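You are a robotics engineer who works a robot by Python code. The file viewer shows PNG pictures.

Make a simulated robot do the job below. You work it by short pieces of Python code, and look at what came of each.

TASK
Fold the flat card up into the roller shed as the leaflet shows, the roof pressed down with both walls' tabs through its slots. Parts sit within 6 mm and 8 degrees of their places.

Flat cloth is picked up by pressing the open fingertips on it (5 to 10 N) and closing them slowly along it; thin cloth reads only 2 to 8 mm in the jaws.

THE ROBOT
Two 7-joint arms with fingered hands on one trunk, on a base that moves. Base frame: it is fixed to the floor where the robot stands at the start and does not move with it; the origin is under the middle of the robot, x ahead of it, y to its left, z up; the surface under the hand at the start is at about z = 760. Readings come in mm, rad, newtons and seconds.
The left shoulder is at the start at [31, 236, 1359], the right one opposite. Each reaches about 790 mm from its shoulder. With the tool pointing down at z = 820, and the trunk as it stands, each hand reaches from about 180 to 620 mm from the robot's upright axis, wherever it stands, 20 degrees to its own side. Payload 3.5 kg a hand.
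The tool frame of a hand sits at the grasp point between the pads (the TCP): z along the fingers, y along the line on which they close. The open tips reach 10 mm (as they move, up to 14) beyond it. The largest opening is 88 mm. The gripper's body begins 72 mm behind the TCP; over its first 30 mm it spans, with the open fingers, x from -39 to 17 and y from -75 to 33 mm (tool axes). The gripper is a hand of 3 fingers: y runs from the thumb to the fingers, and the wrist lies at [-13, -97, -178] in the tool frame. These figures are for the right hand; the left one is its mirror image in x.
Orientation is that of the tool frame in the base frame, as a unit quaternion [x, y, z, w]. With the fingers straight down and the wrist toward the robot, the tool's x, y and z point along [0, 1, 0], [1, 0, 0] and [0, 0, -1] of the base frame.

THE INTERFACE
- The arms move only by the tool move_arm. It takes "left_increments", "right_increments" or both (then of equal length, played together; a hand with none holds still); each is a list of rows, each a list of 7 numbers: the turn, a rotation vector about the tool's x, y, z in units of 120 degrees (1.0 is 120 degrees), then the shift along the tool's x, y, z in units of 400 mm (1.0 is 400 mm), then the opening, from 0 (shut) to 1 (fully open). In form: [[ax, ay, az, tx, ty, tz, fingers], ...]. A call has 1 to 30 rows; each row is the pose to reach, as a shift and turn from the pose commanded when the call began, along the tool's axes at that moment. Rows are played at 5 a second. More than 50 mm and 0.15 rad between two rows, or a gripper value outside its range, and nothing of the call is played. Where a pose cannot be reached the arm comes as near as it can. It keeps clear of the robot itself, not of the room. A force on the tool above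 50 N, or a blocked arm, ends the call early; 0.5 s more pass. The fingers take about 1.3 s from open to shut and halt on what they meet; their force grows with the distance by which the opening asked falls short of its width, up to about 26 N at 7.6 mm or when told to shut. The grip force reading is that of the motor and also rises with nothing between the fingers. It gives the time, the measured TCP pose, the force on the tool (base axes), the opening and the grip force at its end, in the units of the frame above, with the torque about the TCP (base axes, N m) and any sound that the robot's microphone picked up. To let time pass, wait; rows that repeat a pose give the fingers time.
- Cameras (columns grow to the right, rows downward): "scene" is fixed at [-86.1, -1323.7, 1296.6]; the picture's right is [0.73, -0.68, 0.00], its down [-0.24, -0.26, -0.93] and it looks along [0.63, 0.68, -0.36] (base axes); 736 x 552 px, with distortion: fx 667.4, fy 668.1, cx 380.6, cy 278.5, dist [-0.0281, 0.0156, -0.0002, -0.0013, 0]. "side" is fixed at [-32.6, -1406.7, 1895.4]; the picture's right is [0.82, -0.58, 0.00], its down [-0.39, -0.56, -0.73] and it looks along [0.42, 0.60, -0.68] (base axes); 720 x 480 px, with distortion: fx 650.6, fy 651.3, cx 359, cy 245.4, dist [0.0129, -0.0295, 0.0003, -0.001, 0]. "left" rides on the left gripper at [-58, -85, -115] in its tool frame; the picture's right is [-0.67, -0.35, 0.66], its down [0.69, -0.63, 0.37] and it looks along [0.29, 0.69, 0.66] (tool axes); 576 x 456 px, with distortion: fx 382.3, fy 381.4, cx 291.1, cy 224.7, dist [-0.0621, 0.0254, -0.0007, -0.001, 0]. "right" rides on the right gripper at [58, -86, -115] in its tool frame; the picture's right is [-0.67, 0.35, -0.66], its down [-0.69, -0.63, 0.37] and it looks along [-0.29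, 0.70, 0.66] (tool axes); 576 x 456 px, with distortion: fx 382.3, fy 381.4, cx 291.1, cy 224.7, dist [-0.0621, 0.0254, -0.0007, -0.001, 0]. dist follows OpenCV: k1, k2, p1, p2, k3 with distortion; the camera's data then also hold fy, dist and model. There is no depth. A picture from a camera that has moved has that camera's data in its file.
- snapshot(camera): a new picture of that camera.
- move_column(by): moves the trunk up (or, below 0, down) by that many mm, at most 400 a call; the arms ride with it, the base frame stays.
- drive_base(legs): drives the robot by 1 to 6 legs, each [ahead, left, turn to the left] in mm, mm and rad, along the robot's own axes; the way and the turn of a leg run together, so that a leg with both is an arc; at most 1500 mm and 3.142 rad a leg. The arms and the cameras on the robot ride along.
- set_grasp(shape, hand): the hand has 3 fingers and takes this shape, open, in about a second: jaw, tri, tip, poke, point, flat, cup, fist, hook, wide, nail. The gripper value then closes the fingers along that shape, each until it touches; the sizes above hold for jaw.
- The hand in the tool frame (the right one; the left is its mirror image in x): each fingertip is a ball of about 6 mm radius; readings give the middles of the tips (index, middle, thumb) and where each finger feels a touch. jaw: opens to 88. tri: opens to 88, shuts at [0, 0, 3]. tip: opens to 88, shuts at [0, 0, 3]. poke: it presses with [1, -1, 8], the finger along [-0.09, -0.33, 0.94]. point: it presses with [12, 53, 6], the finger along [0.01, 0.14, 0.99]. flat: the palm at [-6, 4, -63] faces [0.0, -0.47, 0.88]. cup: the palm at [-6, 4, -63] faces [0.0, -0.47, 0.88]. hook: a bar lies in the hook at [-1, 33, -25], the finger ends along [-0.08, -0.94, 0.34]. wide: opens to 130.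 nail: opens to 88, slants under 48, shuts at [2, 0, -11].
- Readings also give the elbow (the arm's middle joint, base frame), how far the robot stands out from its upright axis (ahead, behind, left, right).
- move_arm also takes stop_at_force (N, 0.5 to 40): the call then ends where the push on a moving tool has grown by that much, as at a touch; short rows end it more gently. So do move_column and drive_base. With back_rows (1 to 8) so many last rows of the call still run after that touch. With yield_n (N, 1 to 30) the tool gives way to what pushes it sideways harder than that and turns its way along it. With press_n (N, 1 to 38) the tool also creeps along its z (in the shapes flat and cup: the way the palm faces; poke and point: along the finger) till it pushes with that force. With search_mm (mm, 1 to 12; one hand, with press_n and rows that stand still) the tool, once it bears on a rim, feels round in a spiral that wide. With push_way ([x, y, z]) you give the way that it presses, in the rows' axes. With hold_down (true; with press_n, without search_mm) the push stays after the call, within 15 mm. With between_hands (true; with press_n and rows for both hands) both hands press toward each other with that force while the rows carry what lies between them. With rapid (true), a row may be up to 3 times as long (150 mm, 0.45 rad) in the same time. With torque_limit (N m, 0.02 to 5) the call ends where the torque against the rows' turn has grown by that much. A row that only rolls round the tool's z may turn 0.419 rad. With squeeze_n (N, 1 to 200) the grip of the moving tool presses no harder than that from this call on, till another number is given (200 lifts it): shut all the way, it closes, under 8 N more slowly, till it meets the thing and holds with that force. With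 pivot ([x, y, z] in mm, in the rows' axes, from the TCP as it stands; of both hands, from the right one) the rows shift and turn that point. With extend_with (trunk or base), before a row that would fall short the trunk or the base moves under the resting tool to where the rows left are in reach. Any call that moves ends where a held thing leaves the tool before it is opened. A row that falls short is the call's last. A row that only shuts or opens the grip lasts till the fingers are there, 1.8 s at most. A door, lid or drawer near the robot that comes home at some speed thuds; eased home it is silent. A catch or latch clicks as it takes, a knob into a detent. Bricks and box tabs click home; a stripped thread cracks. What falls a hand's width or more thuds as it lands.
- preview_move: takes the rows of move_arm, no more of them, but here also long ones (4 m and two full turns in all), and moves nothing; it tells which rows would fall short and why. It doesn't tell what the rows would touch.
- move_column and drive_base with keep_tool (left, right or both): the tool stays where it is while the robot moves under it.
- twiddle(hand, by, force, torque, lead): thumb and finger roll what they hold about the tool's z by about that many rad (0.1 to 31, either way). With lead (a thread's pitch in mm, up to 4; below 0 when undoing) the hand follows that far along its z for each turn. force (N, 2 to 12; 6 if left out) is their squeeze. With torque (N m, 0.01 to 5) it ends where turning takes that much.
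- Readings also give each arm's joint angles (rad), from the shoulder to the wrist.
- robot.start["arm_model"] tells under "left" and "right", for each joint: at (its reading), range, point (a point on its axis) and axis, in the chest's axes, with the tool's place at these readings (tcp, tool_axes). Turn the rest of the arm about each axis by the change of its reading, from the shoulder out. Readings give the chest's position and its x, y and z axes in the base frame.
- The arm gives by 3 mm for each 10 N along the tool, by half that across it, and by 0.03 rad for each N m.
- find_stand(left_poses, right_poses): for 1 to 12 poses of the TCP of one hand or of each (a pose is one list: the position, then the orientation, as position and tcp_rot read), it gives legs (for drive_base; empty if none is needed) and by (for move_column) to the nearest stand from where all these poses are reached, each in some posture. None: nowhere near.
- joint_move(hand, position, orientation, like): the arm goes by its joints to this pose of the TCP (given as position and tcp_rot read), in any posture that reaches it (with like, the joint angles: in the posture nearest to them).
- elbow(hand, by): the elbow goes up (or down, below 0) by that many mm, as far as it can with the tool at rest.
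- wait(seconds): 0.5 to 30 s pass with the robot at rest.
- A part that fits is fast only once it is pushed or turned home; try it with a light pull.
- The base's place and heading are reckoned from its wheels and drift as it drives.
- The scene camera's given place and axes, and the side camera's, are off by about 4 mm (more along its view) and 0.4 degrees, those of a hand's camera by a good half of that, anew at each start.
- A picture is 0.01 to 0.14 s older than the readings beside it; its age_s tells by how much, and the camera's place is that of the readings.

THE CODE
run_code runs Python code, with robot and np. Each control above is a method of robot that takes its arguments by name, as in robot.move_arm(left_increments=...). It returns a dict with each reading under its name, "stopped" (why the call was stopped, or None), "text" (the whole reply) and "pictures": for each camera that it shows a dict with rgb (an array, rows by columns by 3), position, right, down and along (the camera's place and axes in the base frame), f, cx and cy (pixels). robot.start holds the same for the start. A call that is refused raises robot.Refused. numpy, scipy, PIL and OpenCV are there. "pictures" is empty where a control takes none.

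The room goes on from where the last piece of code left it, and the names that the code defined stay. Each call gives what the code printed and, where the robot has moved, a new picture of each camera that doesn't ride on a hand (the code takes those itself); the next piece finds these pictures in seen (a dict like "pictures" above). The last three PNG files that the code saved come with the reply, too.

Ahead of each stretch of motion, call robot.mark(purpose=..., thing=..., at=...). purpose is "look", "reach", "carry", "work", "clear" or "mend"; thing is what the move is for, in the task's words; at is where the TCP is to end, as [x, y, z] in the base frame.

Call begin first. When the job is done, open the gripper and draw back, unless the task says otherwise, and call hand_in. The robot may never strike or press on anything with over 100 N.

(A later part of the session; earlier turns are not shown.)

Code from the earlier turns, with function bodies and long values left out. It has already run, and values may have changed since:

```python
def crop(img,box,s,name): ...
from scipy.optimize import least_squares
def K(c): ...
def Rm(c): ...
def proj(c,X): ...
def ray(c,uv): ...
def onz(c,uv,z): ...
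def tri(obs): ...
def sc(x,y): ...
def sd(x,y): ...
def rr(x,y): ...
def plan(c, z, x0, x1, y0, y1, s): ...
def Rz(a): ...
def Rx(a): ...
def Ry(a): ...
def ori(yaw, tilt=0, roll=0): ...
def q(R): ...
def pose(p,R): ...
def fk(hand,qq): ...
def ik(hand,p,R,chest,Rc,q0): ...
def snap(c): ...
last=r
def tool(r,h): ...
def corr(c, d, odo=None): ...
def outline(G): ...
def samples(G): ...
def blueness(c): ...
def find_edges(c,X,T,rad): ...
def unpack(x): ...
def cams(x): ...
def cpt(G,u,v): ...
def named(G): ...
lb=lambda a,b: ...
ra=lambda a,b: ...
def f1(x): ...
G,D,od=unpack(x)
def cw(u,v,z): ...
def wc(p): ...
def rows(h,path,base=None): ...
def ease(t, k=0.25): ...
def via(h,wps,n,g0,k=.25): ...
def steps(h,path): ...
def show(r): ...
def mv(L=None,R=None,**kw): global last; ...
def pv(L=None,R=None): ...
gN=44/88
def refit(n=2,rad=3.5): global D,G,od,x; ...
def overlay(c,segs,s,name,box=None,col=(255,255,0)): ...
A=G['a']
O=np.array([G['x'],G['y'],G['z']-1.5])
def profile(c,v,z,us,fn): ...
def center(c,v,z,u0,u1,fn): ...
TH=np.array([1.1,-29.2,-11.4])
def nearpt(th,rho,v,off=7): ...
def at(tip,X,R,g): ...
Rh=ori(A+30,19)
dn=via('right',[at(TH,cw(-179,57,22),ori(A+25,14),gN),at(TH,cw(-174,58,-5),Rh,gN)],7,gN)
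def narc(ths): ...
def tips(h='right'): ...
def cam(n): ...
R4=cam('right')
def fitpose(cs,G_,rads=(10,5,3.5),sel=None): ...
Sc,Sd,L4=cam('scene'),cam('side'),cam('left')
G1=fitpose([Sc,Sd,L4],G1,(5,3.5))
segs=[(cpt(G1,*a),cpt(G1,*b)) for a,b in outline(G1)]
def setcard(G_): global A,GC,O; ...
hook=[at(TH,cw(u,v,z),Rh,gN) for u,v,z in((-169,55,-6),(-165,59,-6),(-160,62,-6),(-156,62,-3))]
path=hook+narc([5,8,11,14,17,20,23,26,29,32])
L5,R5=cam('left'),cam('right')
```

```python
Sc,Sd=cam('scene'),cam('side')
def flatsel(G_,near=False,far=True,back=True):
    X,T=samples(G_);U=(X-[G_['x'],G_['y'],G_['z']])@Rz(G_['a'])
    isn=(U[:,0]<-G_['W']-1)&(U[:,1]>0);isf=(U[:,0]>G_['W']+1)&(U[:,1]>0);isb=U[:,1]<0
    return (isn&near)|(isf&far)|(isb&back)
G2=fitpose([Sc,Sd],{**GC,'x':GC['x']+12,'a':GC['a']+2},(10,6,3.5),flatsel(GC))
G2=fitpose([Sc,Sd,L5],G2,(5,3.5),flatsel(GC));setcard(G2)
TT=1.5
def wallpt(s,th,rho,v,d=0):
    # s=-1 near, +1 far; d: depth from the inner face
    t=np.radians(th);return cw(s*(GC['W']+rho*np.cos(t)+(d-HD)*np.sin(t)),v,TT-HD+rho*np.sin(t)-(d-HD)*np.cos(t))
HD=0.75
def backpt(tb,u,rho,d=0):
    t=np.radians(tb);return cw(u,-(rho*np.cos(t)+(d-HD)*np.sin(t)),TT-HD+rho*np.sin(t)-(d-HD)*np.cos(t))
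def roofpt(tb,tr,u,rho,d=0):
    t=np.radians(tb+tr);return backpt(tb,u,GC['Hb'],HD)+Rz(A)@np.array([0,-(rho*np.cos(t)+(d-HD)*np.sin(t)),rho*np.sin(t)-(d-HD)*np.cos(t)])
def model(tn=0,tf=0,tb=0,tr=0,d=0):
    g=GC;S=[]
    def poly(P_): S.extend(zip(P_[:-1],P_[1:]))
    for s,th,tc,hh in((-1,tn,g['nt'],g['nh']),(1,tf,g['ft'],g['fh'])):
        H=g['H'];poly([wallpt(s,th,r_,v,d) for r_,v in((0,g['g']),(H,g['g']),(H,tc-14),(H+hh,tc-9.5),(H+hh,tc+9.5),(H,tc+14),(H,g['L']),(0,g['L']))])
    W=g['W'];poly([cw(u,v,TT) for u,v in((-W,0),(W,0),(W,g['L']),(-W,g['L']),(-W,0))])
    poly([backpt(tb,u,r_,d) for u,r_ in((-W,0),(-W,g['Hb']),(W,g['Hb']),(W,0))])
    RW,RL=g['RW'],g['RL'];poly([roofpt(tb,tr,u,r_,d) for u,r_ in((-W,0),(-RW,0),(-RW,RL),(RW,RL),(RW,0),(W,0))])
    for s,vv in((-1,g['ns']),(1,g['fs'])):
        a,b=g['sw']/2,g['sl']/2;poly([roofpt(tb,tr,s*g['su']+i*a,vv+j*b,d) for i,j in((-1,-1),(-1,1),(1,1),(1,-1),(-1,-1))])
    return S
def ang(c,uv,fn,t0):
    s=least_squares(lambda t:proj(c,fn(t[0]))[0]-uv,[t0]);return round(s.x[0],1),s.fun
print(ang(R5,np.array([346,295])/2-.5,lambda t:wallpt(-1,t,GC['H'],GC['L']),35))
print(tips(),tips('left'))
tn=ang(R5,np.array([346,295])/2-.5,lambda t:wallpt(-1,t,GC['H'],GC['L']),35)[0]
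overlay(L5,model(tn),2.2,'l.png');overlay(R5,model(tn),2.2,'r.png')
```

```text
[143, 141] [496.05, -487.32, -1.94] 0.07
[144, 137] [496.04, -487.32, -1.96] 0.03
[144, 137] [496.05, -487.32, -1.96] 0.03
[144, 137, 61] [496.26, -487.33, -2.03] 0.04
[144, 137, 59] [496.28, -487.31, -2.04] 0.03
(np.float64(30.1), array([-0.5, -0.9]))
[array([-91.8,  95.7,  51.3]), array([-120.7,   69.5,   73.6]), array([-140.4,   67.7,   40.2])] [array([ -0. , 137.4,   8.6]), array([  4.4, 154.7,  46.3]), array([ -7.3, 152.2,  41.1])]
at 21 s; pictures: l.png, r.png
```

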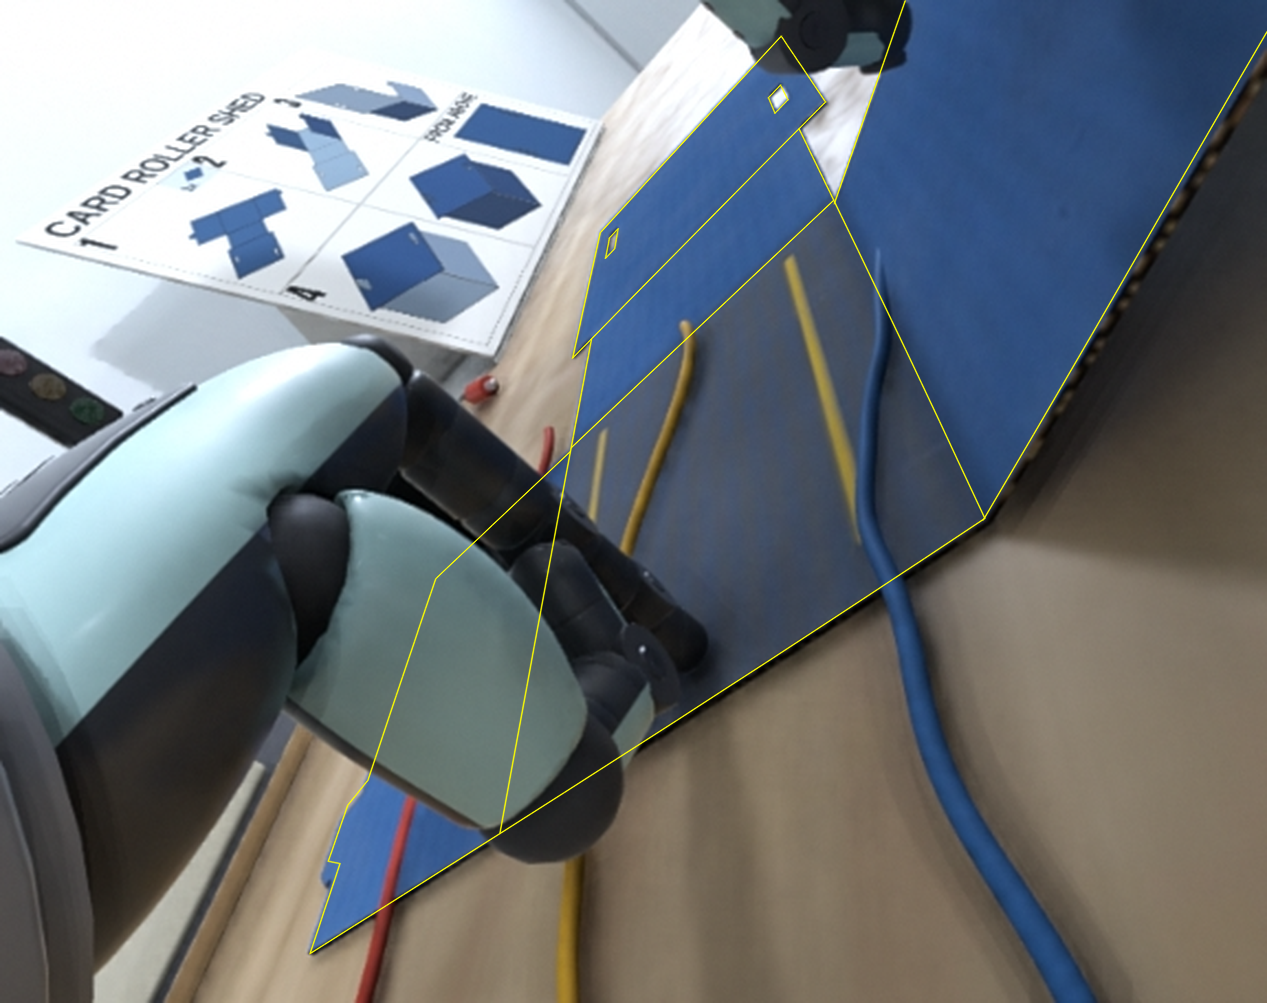

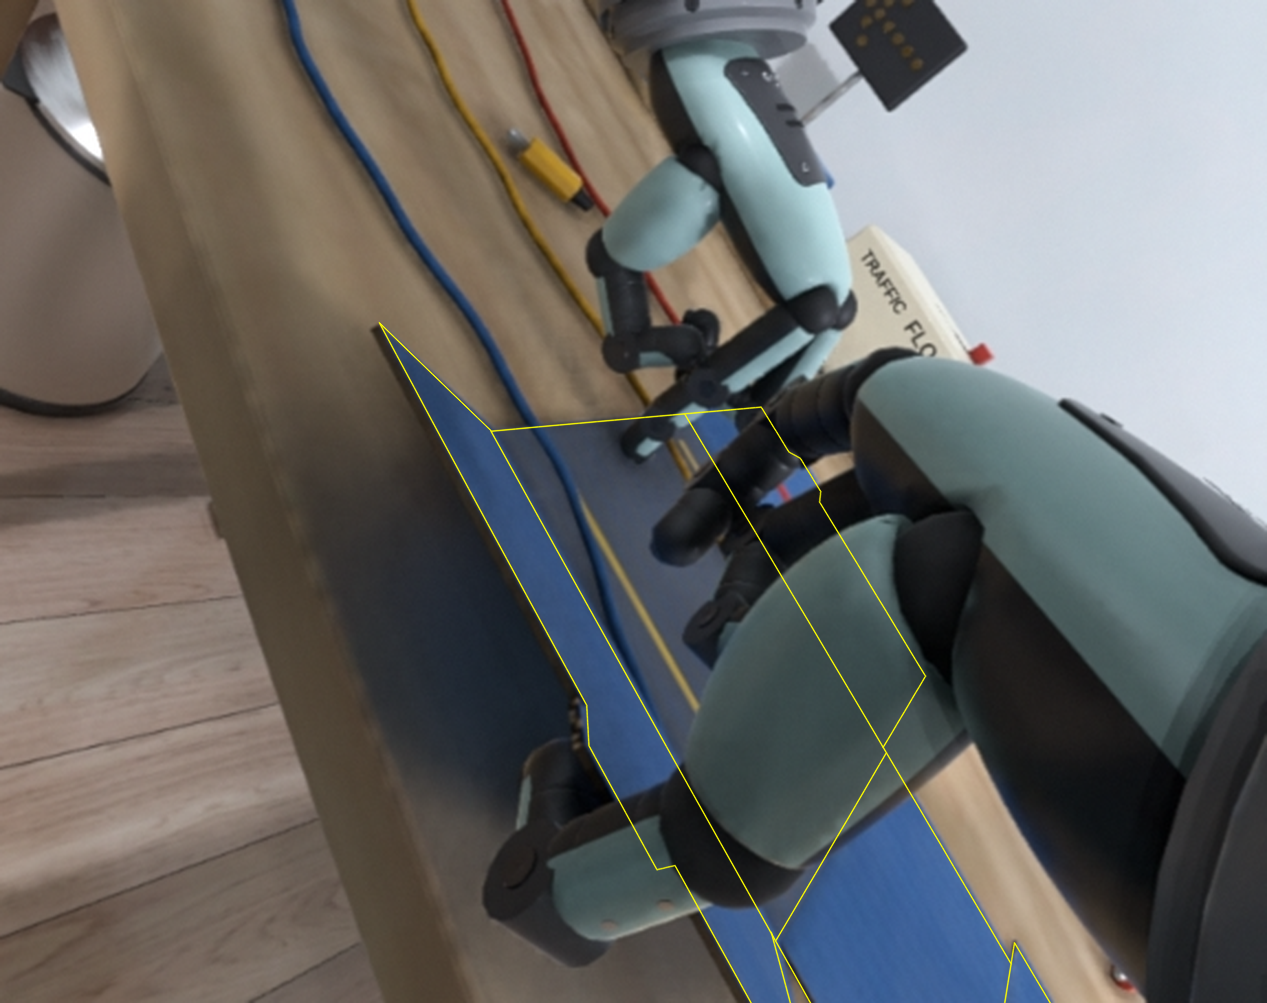

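```python
Wd=GC['W']
def narc(ths):
    out=[]
    for th in ths:
        rho=np.interp(th,[30,36,60,90],[91,93.5,93,91.5]);v=np.interp(th,[30,50],[67,62]);yw=np.interp(th,[30,100],[28,12]);tl=np.interp(th,[30,60,100],[13,13,8])
        out.append(at(TH,nearpt(th,rho,v,6.5),ori(A+yw,tl),gN))
    return out
path=narc([33,37,42,48,54,60,66,72,78,84,89,93,97,100,101,101,98,93,88,84,82])
pv(R=path)
robot.mark(purpose="work",thing="near wall (fold it up)",at=path[-1][0].tolist())
mv(R=path)
print(tips(),tips('left'))
L6,R6=cam('left'),cam('right')
overlay(L6,model(90),2.2,'l.png');overlay(R6,model(90),2.2,'r.png')
```

```text
[10.212, 0.029]
every row is in reach
right fingertips at the last pose, as now bent (base frame): [[475.0, -411.0, 859.0], [442.0, -428.0, 883.0], [421.0, -425.0, 850.0]]
t 25.8 stopped None
left card [  0.1 138.5  10.8] F [0.7, -2.0, 6.1] T [-0.07, -0.01, 0.01] w 0.0 0.1 [[-2.4, -0.7, 2.9], [6.8, -1.9, -39.2], [-5.2, -3.7, -34.4]] elbow [399.7, -6.4, 1101.2]
right card [-48.7  68.4  84.1] F [-0.4, 0.0, -0.5] T [-0.01, -0.03, 0.01] w 43.9 0.0 [[1.1, 28.5, -9.5], [-8.1, -3.1, -40.1], [1.2, -29.4, -10.9]] elbow [359.2, -744.6, 990.2]
left_still pressing with: 7
left_touch: [[-3.8, 3.5, 8.8], -, -]
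left_joint angles: [1.381, 0.836, -1.904, 1.695, 0.705, 0.204, 0.41]
right_touch: [-, -, [-0.8, -23.0, -11.0]]
right_joint angles: [0.97, 0.66, -1.318, 2.3, 0.756, -1.955, 2.094]
right joints allow a turn about the tool's z of: [1.047, -2.793]
[array([-23.7,  76.8,  98.6]), array([-56.3,  57.8, 123. ]), array([-78.7,  61. ,  89.6])] [array([ -2.2, 137.7,   7.9]), array([  3.4, 154.9,  47. ]), array([ -8.3, 152.4,  41.8])]
at 26 s; pictures: scene, side, l.png, r.png
```

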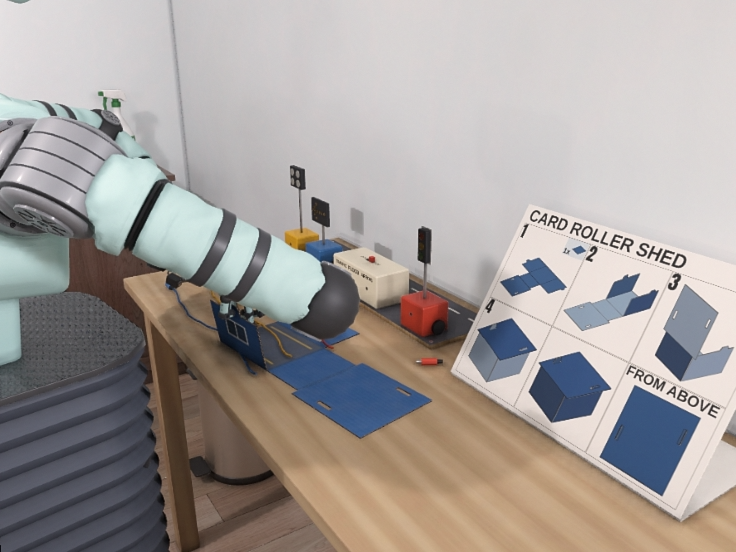

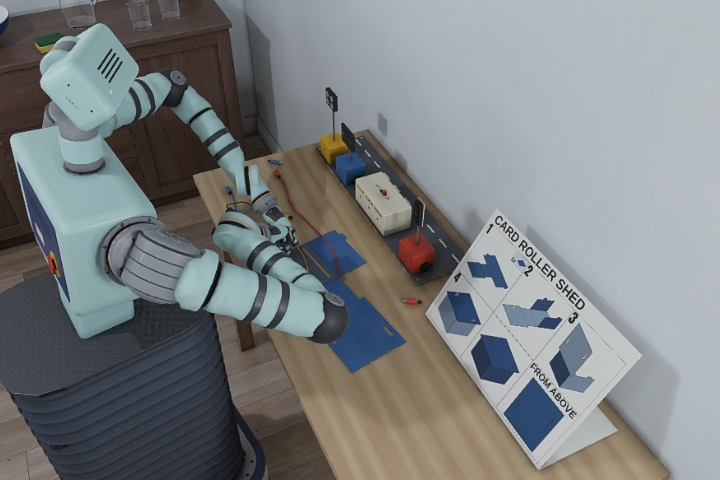

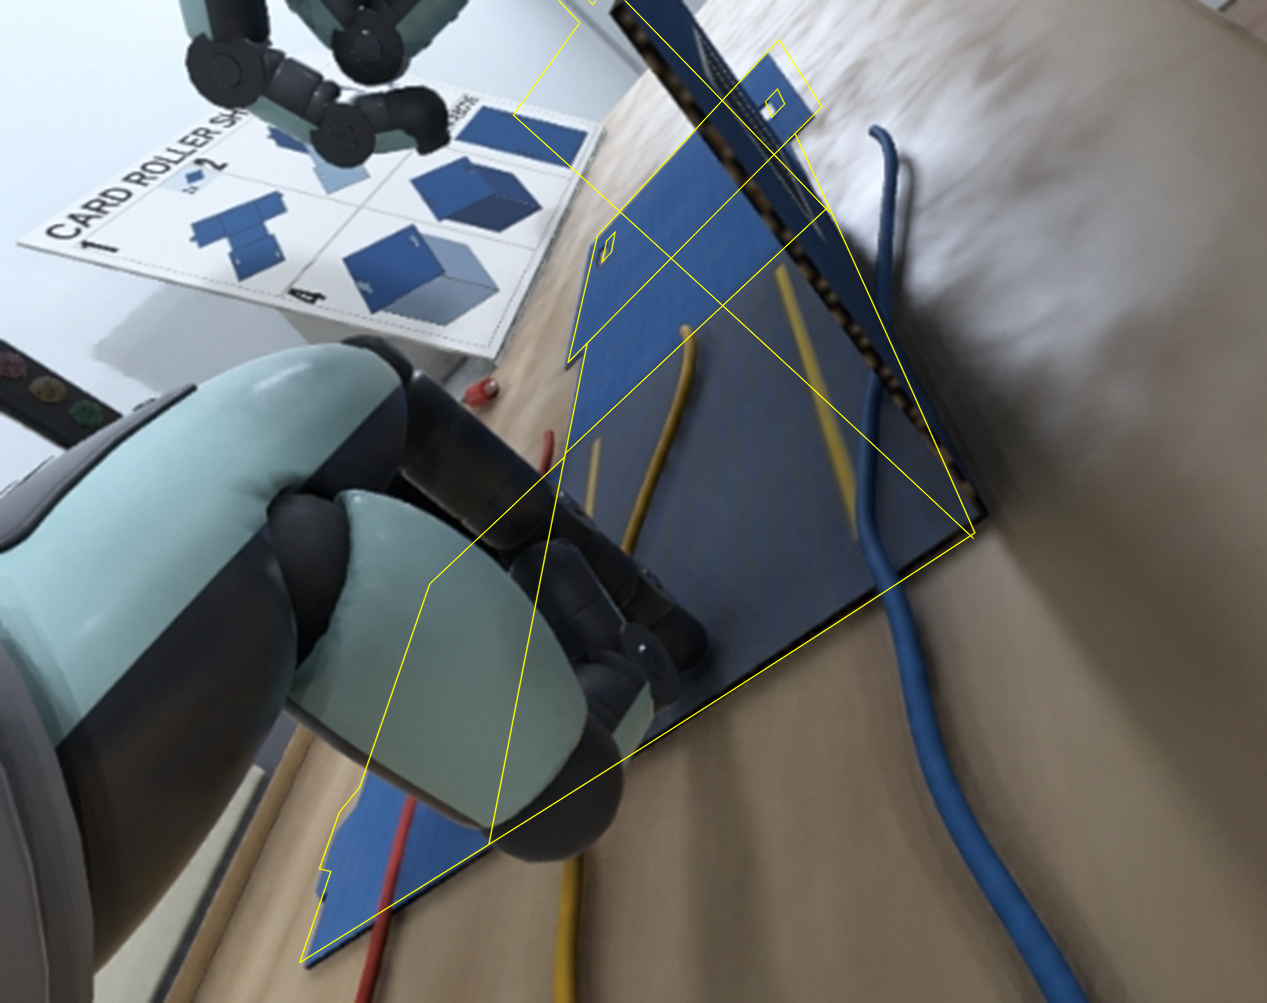

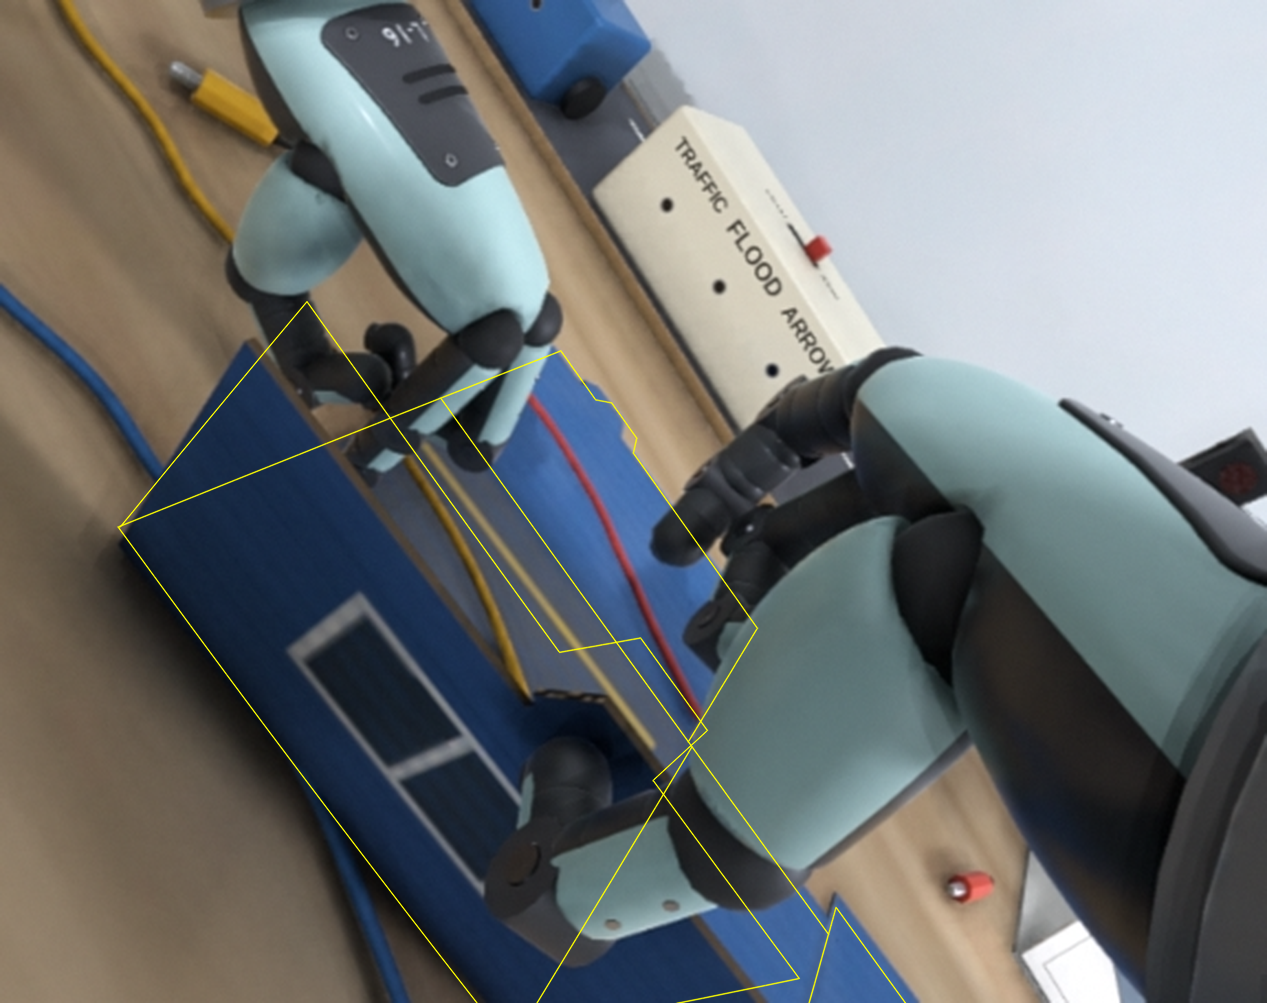

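```python
Sc,Sd=cam('scene'),cam('side')
G2=fitpose([Sc,Sd],{**GC,'x':GC['x']+3,'a':GC['a']+1},(8,5,3.5),flatsel(GC))
G2=fitpose([Sc,Sd,L6,R6],G2,(5,3.5),flatsel(GC));setcard(G2)
print(ang(R6,np.array([252,339])/2.2-.5,lambda t:wallpt(-1,t,GC['H'],GC['L']),85),ang(L6,np.array([611,13])/2.2-.5,lambda t:wallpt(-1,t,GC['H'],GC['L']),85))
print(tips(),tips('left'))
# left hand landmarks seen from the right camera and the side camera
overlay(R6,model(81)+model(116)[:7],3,'r.png',(0,0,400,400))
overlay(L6,model(81)+model(116)[:7],2.2,'l.png')
p,R=tool(last,'left')
for t in ([-5,35,-65],[-5,22,-35],[-15,-40,-65],[-10,-35,-35],[-17,-20,-90]): print(t,wc(p+R@np.array(t,float)),(proj(R6,p+R@np.array(t,float))[0]+.5)*3)
```

```text
[156, 140] [499.73, -489.27, -0.4] 0.07
[152, 140] [499.72, -489.28, -0.39] 0.03
[152, 141] [499.7, -489.29, -0.38] 0.03
[152, 140, 61, 27] [499.33, -489.2, -0.26] 0.09
[153, 141, 60, 27] [499.3, -489.16, -0.25] 0.06
(np.float64(81.4), array([0. , 0.1])) (np.float64(81.6), array([-1.7, -1.8]))
[array([-24.4,  79.3,  98.6]), array([-57.5,  61.3, 123. ]), array([-79.8,  65.3,  89.6])] [array([ -0.9, 139.5,   7.9]), array([  5.2, 156.6,  47. ]), array([ -6.6, 154.4,  41.8])]
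[-5, 35, -65] [ -1.8 129.1  83.9] [740.9 479.4]
[-5, 22, -35] [ -2.1 130.9  51.3] [617.6 572.3]
[-15, -40, -65] [-24.4 196.5  57.9] [317.3 260.6]
[-10, -35, -35] [-16.7 182.6  31.5] [331.7 419.5]
[-17, -20, -90] [-24.6 186.2  88.3] [453.4 180.9]
at 26 s; pictures: r.png, l.png
```

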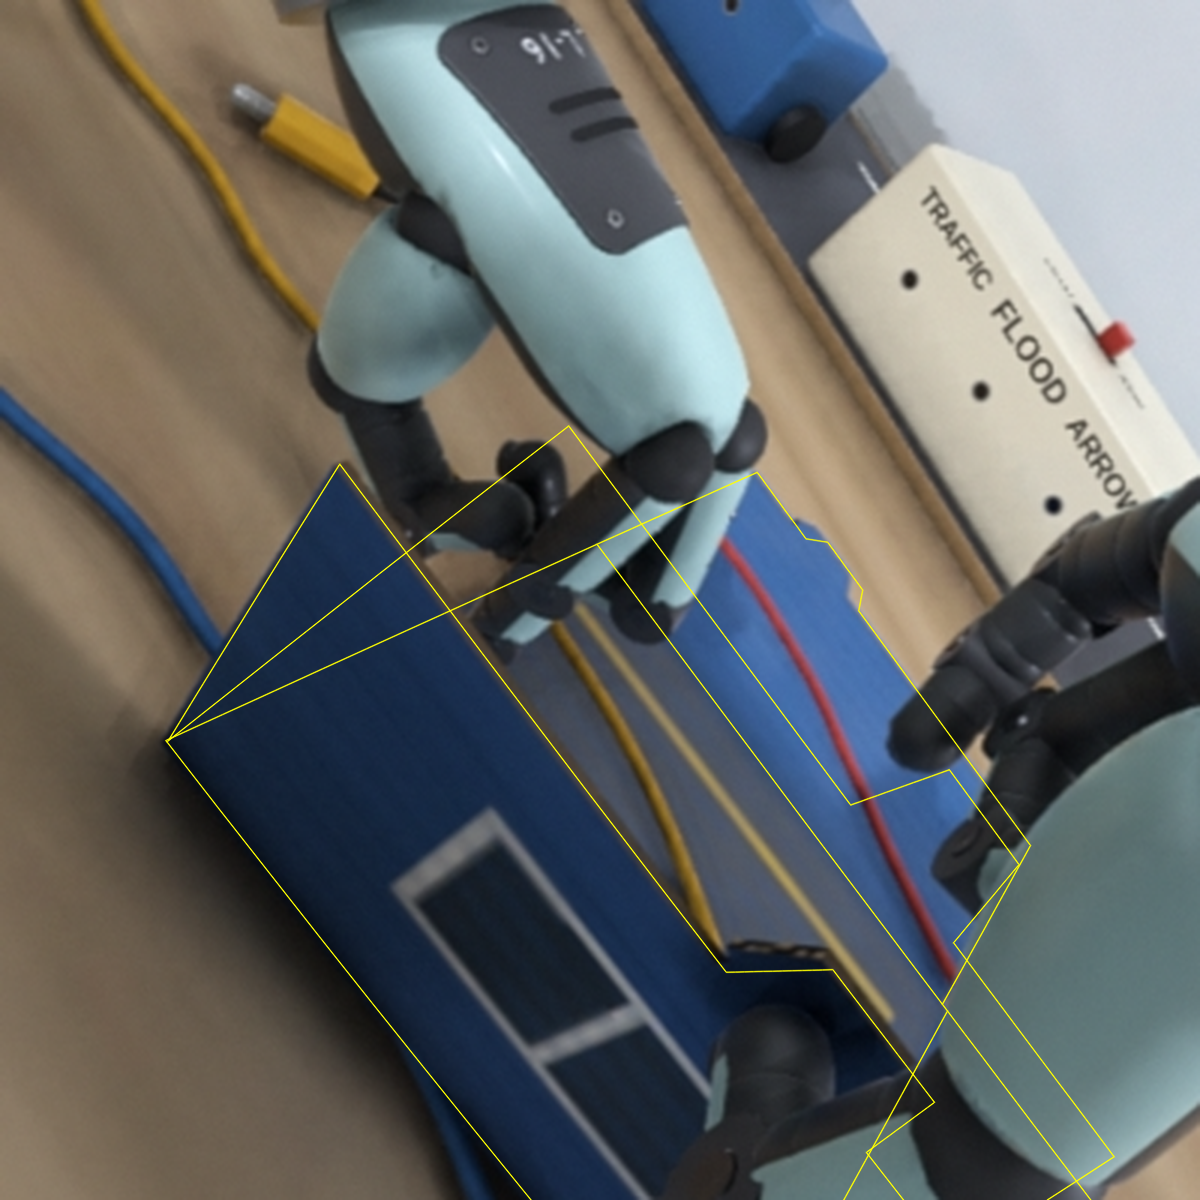

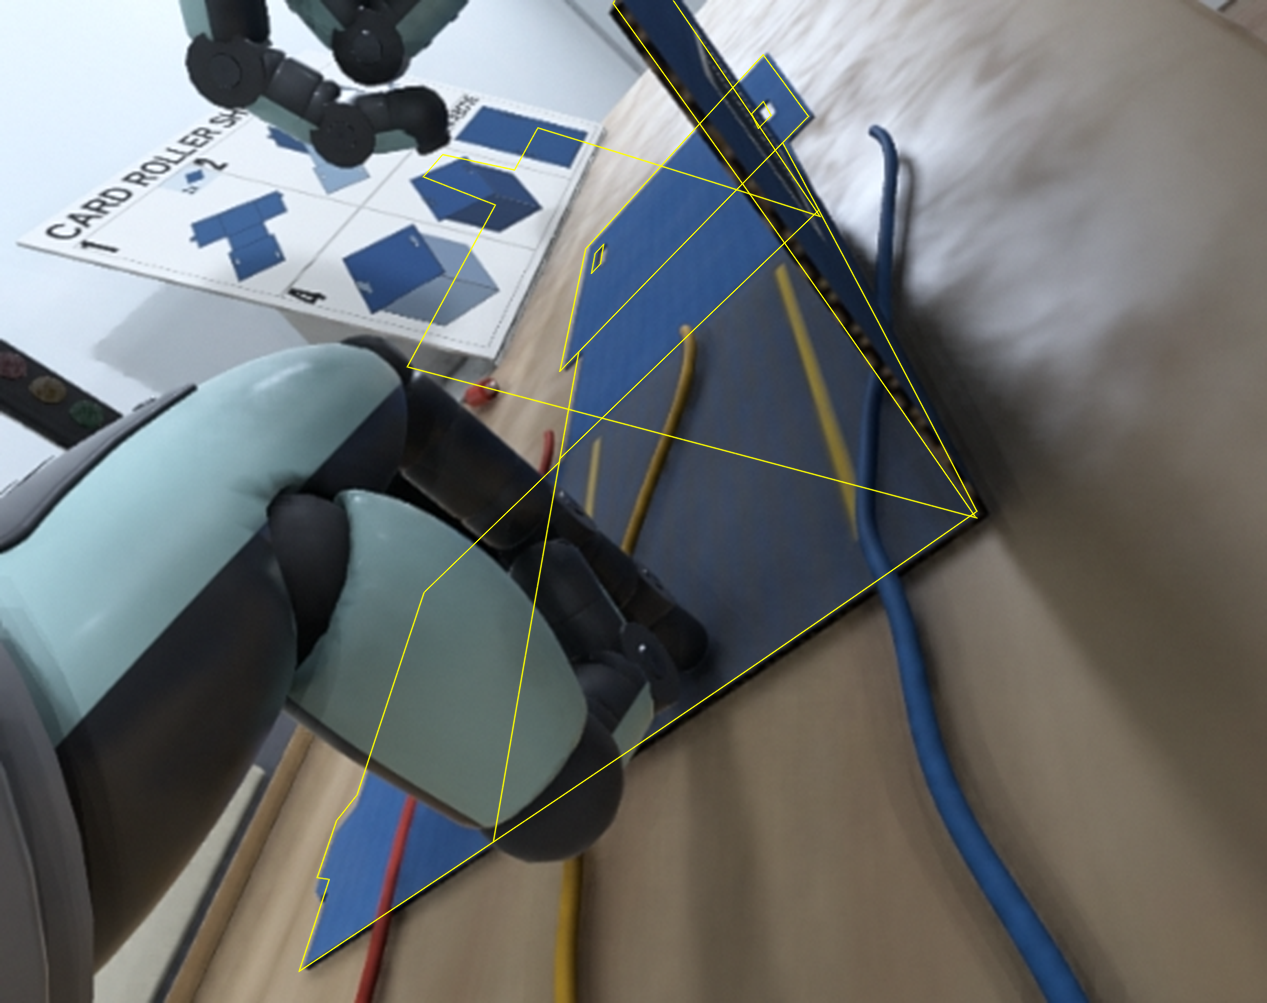

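```python
GC['nt']=63.5
def narc(ths):
    return [at(TH,nearpt(th,91,63,7),ori(A+10,np.interp(th,[80,120],[9,4])),gN) for th in ths]
path=narc([85,91,98,104,109,113,115,115,112,106,98,90,83,78,76,76,76])
robot.mark(purpose="work",thing="near wall (overbend the crease)",at=path[-1][0].tolist())
mv(R=path)
print(tips(),tips('left'))
def look(tn,tf=0,tb=0,tr=0,sel=None,save=True):
    global Lc,Rc_,Sc,Sd
    Lc,Rc_,Sc,Sd=cam('left'),cam('right'),cam('scene'),cam('side')
    if sel is not None:
        g=fitpose([Sc,Sd],GC,(8,4),sel);g=fitpose([Sc,Sd,Lc,Rc_],g,(5,3.5),sel);setcard(g)
    if save:
        overlay(Lc,model(tn,tf,tb,tr),2.2,'l.png');overlay(Rc_,model(tn,tf,tb,tr),2.2,'r.png')
look(90,sel=flatsel(GC))
```

```text
t 29.3 stopped None
left card [  1.6 140.1  10.4] F [0.1, -1.5, 6.6] T [-0.04, -0.02, 0.03] w 0.0 0.0 [[-2.0, -1.6, 1.1], [6.8, -1.9, -39.2], [-5.2, -3.7, -34.4]] elbow [399.4, -4.3, 1100.0]
right card [-58.8  66.8  82.2] F [0.3, 0.0, -1.4] T [0.04, 0.03, 0.02] w 44.5 0.0 [[1.1, 28.5, -9.5], [-8.1, -3.1, -40.1], [1.2, -29.5, -11.0]] elbow [348.2, -739.8, 974.1]
left_mean force: [1.21, -1.28, 8.01]
left_still pressing with: 7
left_touch: [[-3.9, 1.8, 8.7], -, -]
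left_joint angles: [1.382, 0.834, -1.906, 1.693, 0.705, 0.206, 0.412]
right_mean force: [0.26, -0.13, 0.24]
right_joint angles: [0.925, 0.627, -1.288, 2.311, 0.82, -2.093, 2.185]
right joints allow a turn about the tool's z of: [0.873, -1.571]
[array([-32.6,  72.4,  95.9]), array([-66.4,  57.2, 121.4]), array([-89.4,  62.7,  88.6])] [array([ -0.6, 140.8,   8.8]), array([  5.4, 156.4,  46.6]), array([ -6.4, 154.2,  41.4])]
[150, 140] [499.51, -488.19, -0.26] 0.08
[148, 140] [499.52, -488.18, -0.26] 0.03
[148, 140, 69, 34] [499.37, -488.07, -0.21] 0.07
[148, 140, 67, 34] [499.39, -488.04, -0.22] 0.05
at 29 s; pictures: scene, side, l.png, r.png
```

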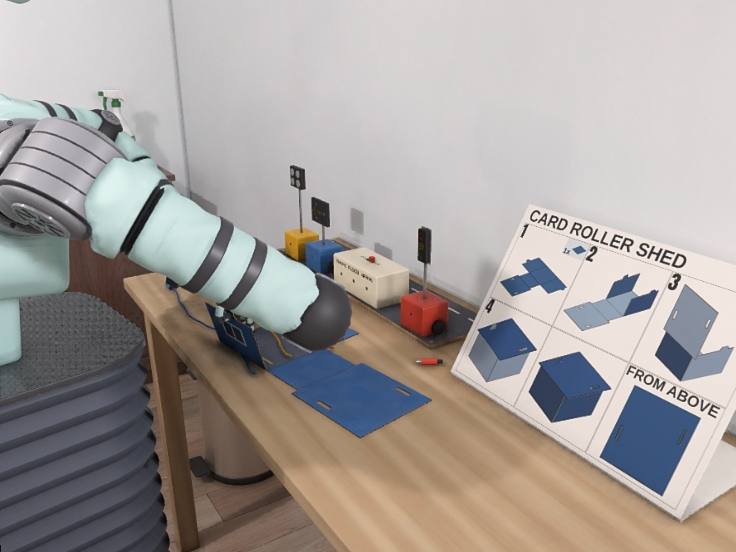

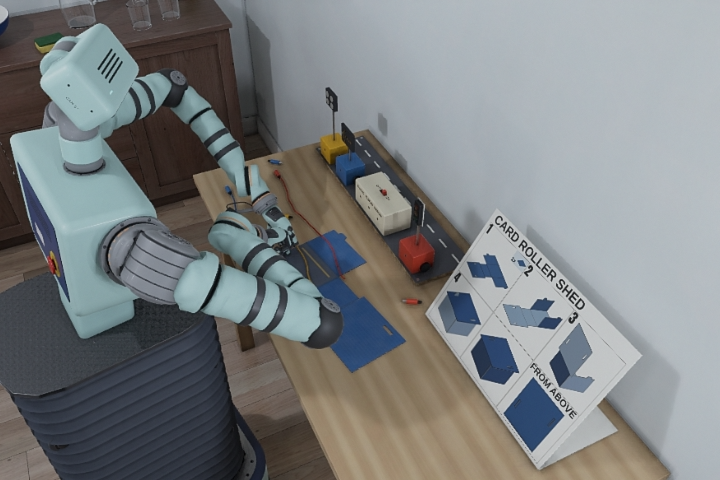

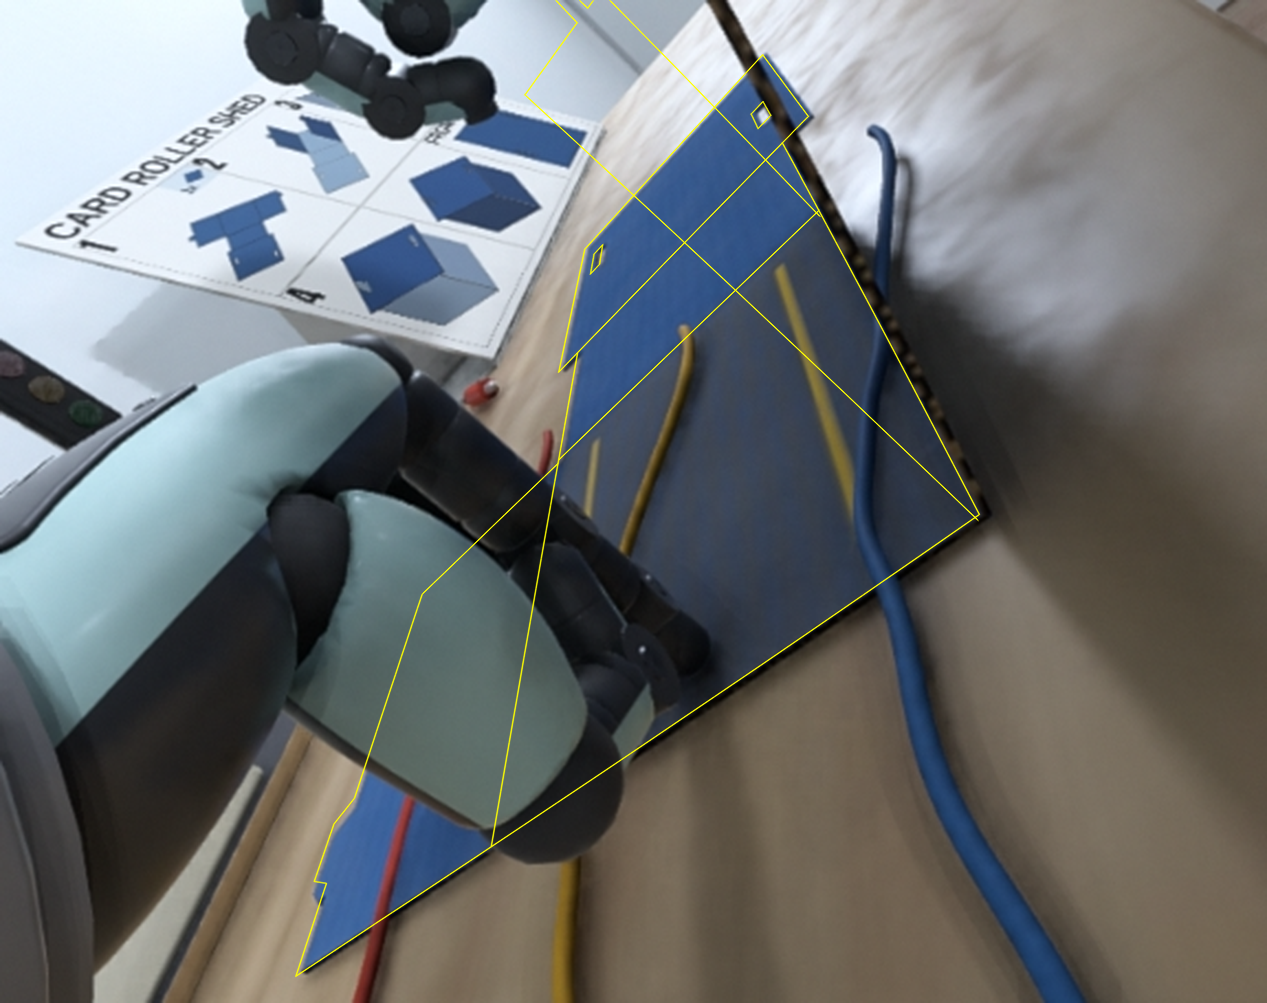

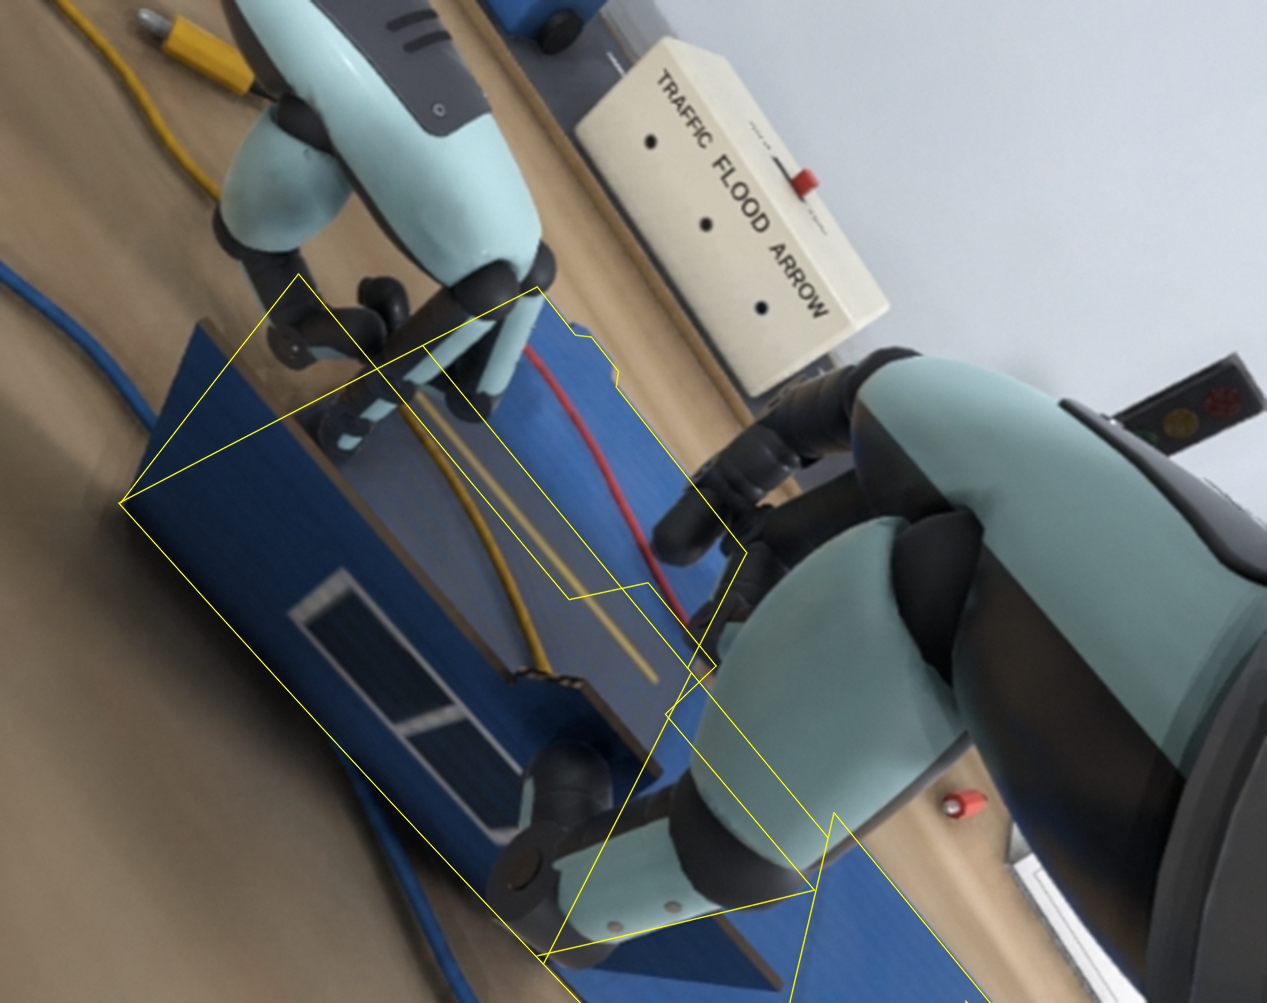

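```python
for uv,(rho,v) in (((204,317),(GC['H'],GC['L'])),((784,985),(GC['H'],GC['g']))):
    print(ang(Rc_,np.array(uv)/2.2-.5,lambda t:wallpt(-1,t,rho,v),80))
tn=ang(Rc_,np.array((204,317))/2.2-.5,lambda t:wallpt(-1,t,GC['H'],GC['L']),80)[0]
T_=tips()[2];t=np.radians(tn);print('thumb offset',(-T_[0]-GC['W'])*np.sin(t)-(T_[2]-.75)*np.cos(t),'rho',(-T_[0]-GC['W'])*np.cos(t)+(T_[2]-.75)*np.sin(t))
overlay(Rc_,model(tn)[:7],7,'r.png',(200,280,370,456))
crop(Rc_['rgb'],(200,280,370,456),7,'a.png')
crop(Sc['rgb'],(190,280,300,390),9,'b.png')
```

```text
(np.float64(76.6), array([-1. , -2.3]))
(np.float64(76.5), array([-0.7, -0.3]))
thumb offset 8.198352969671241 rho 92.29164226351199
at 29 s; pictures: r.png, a.png, b.png
```

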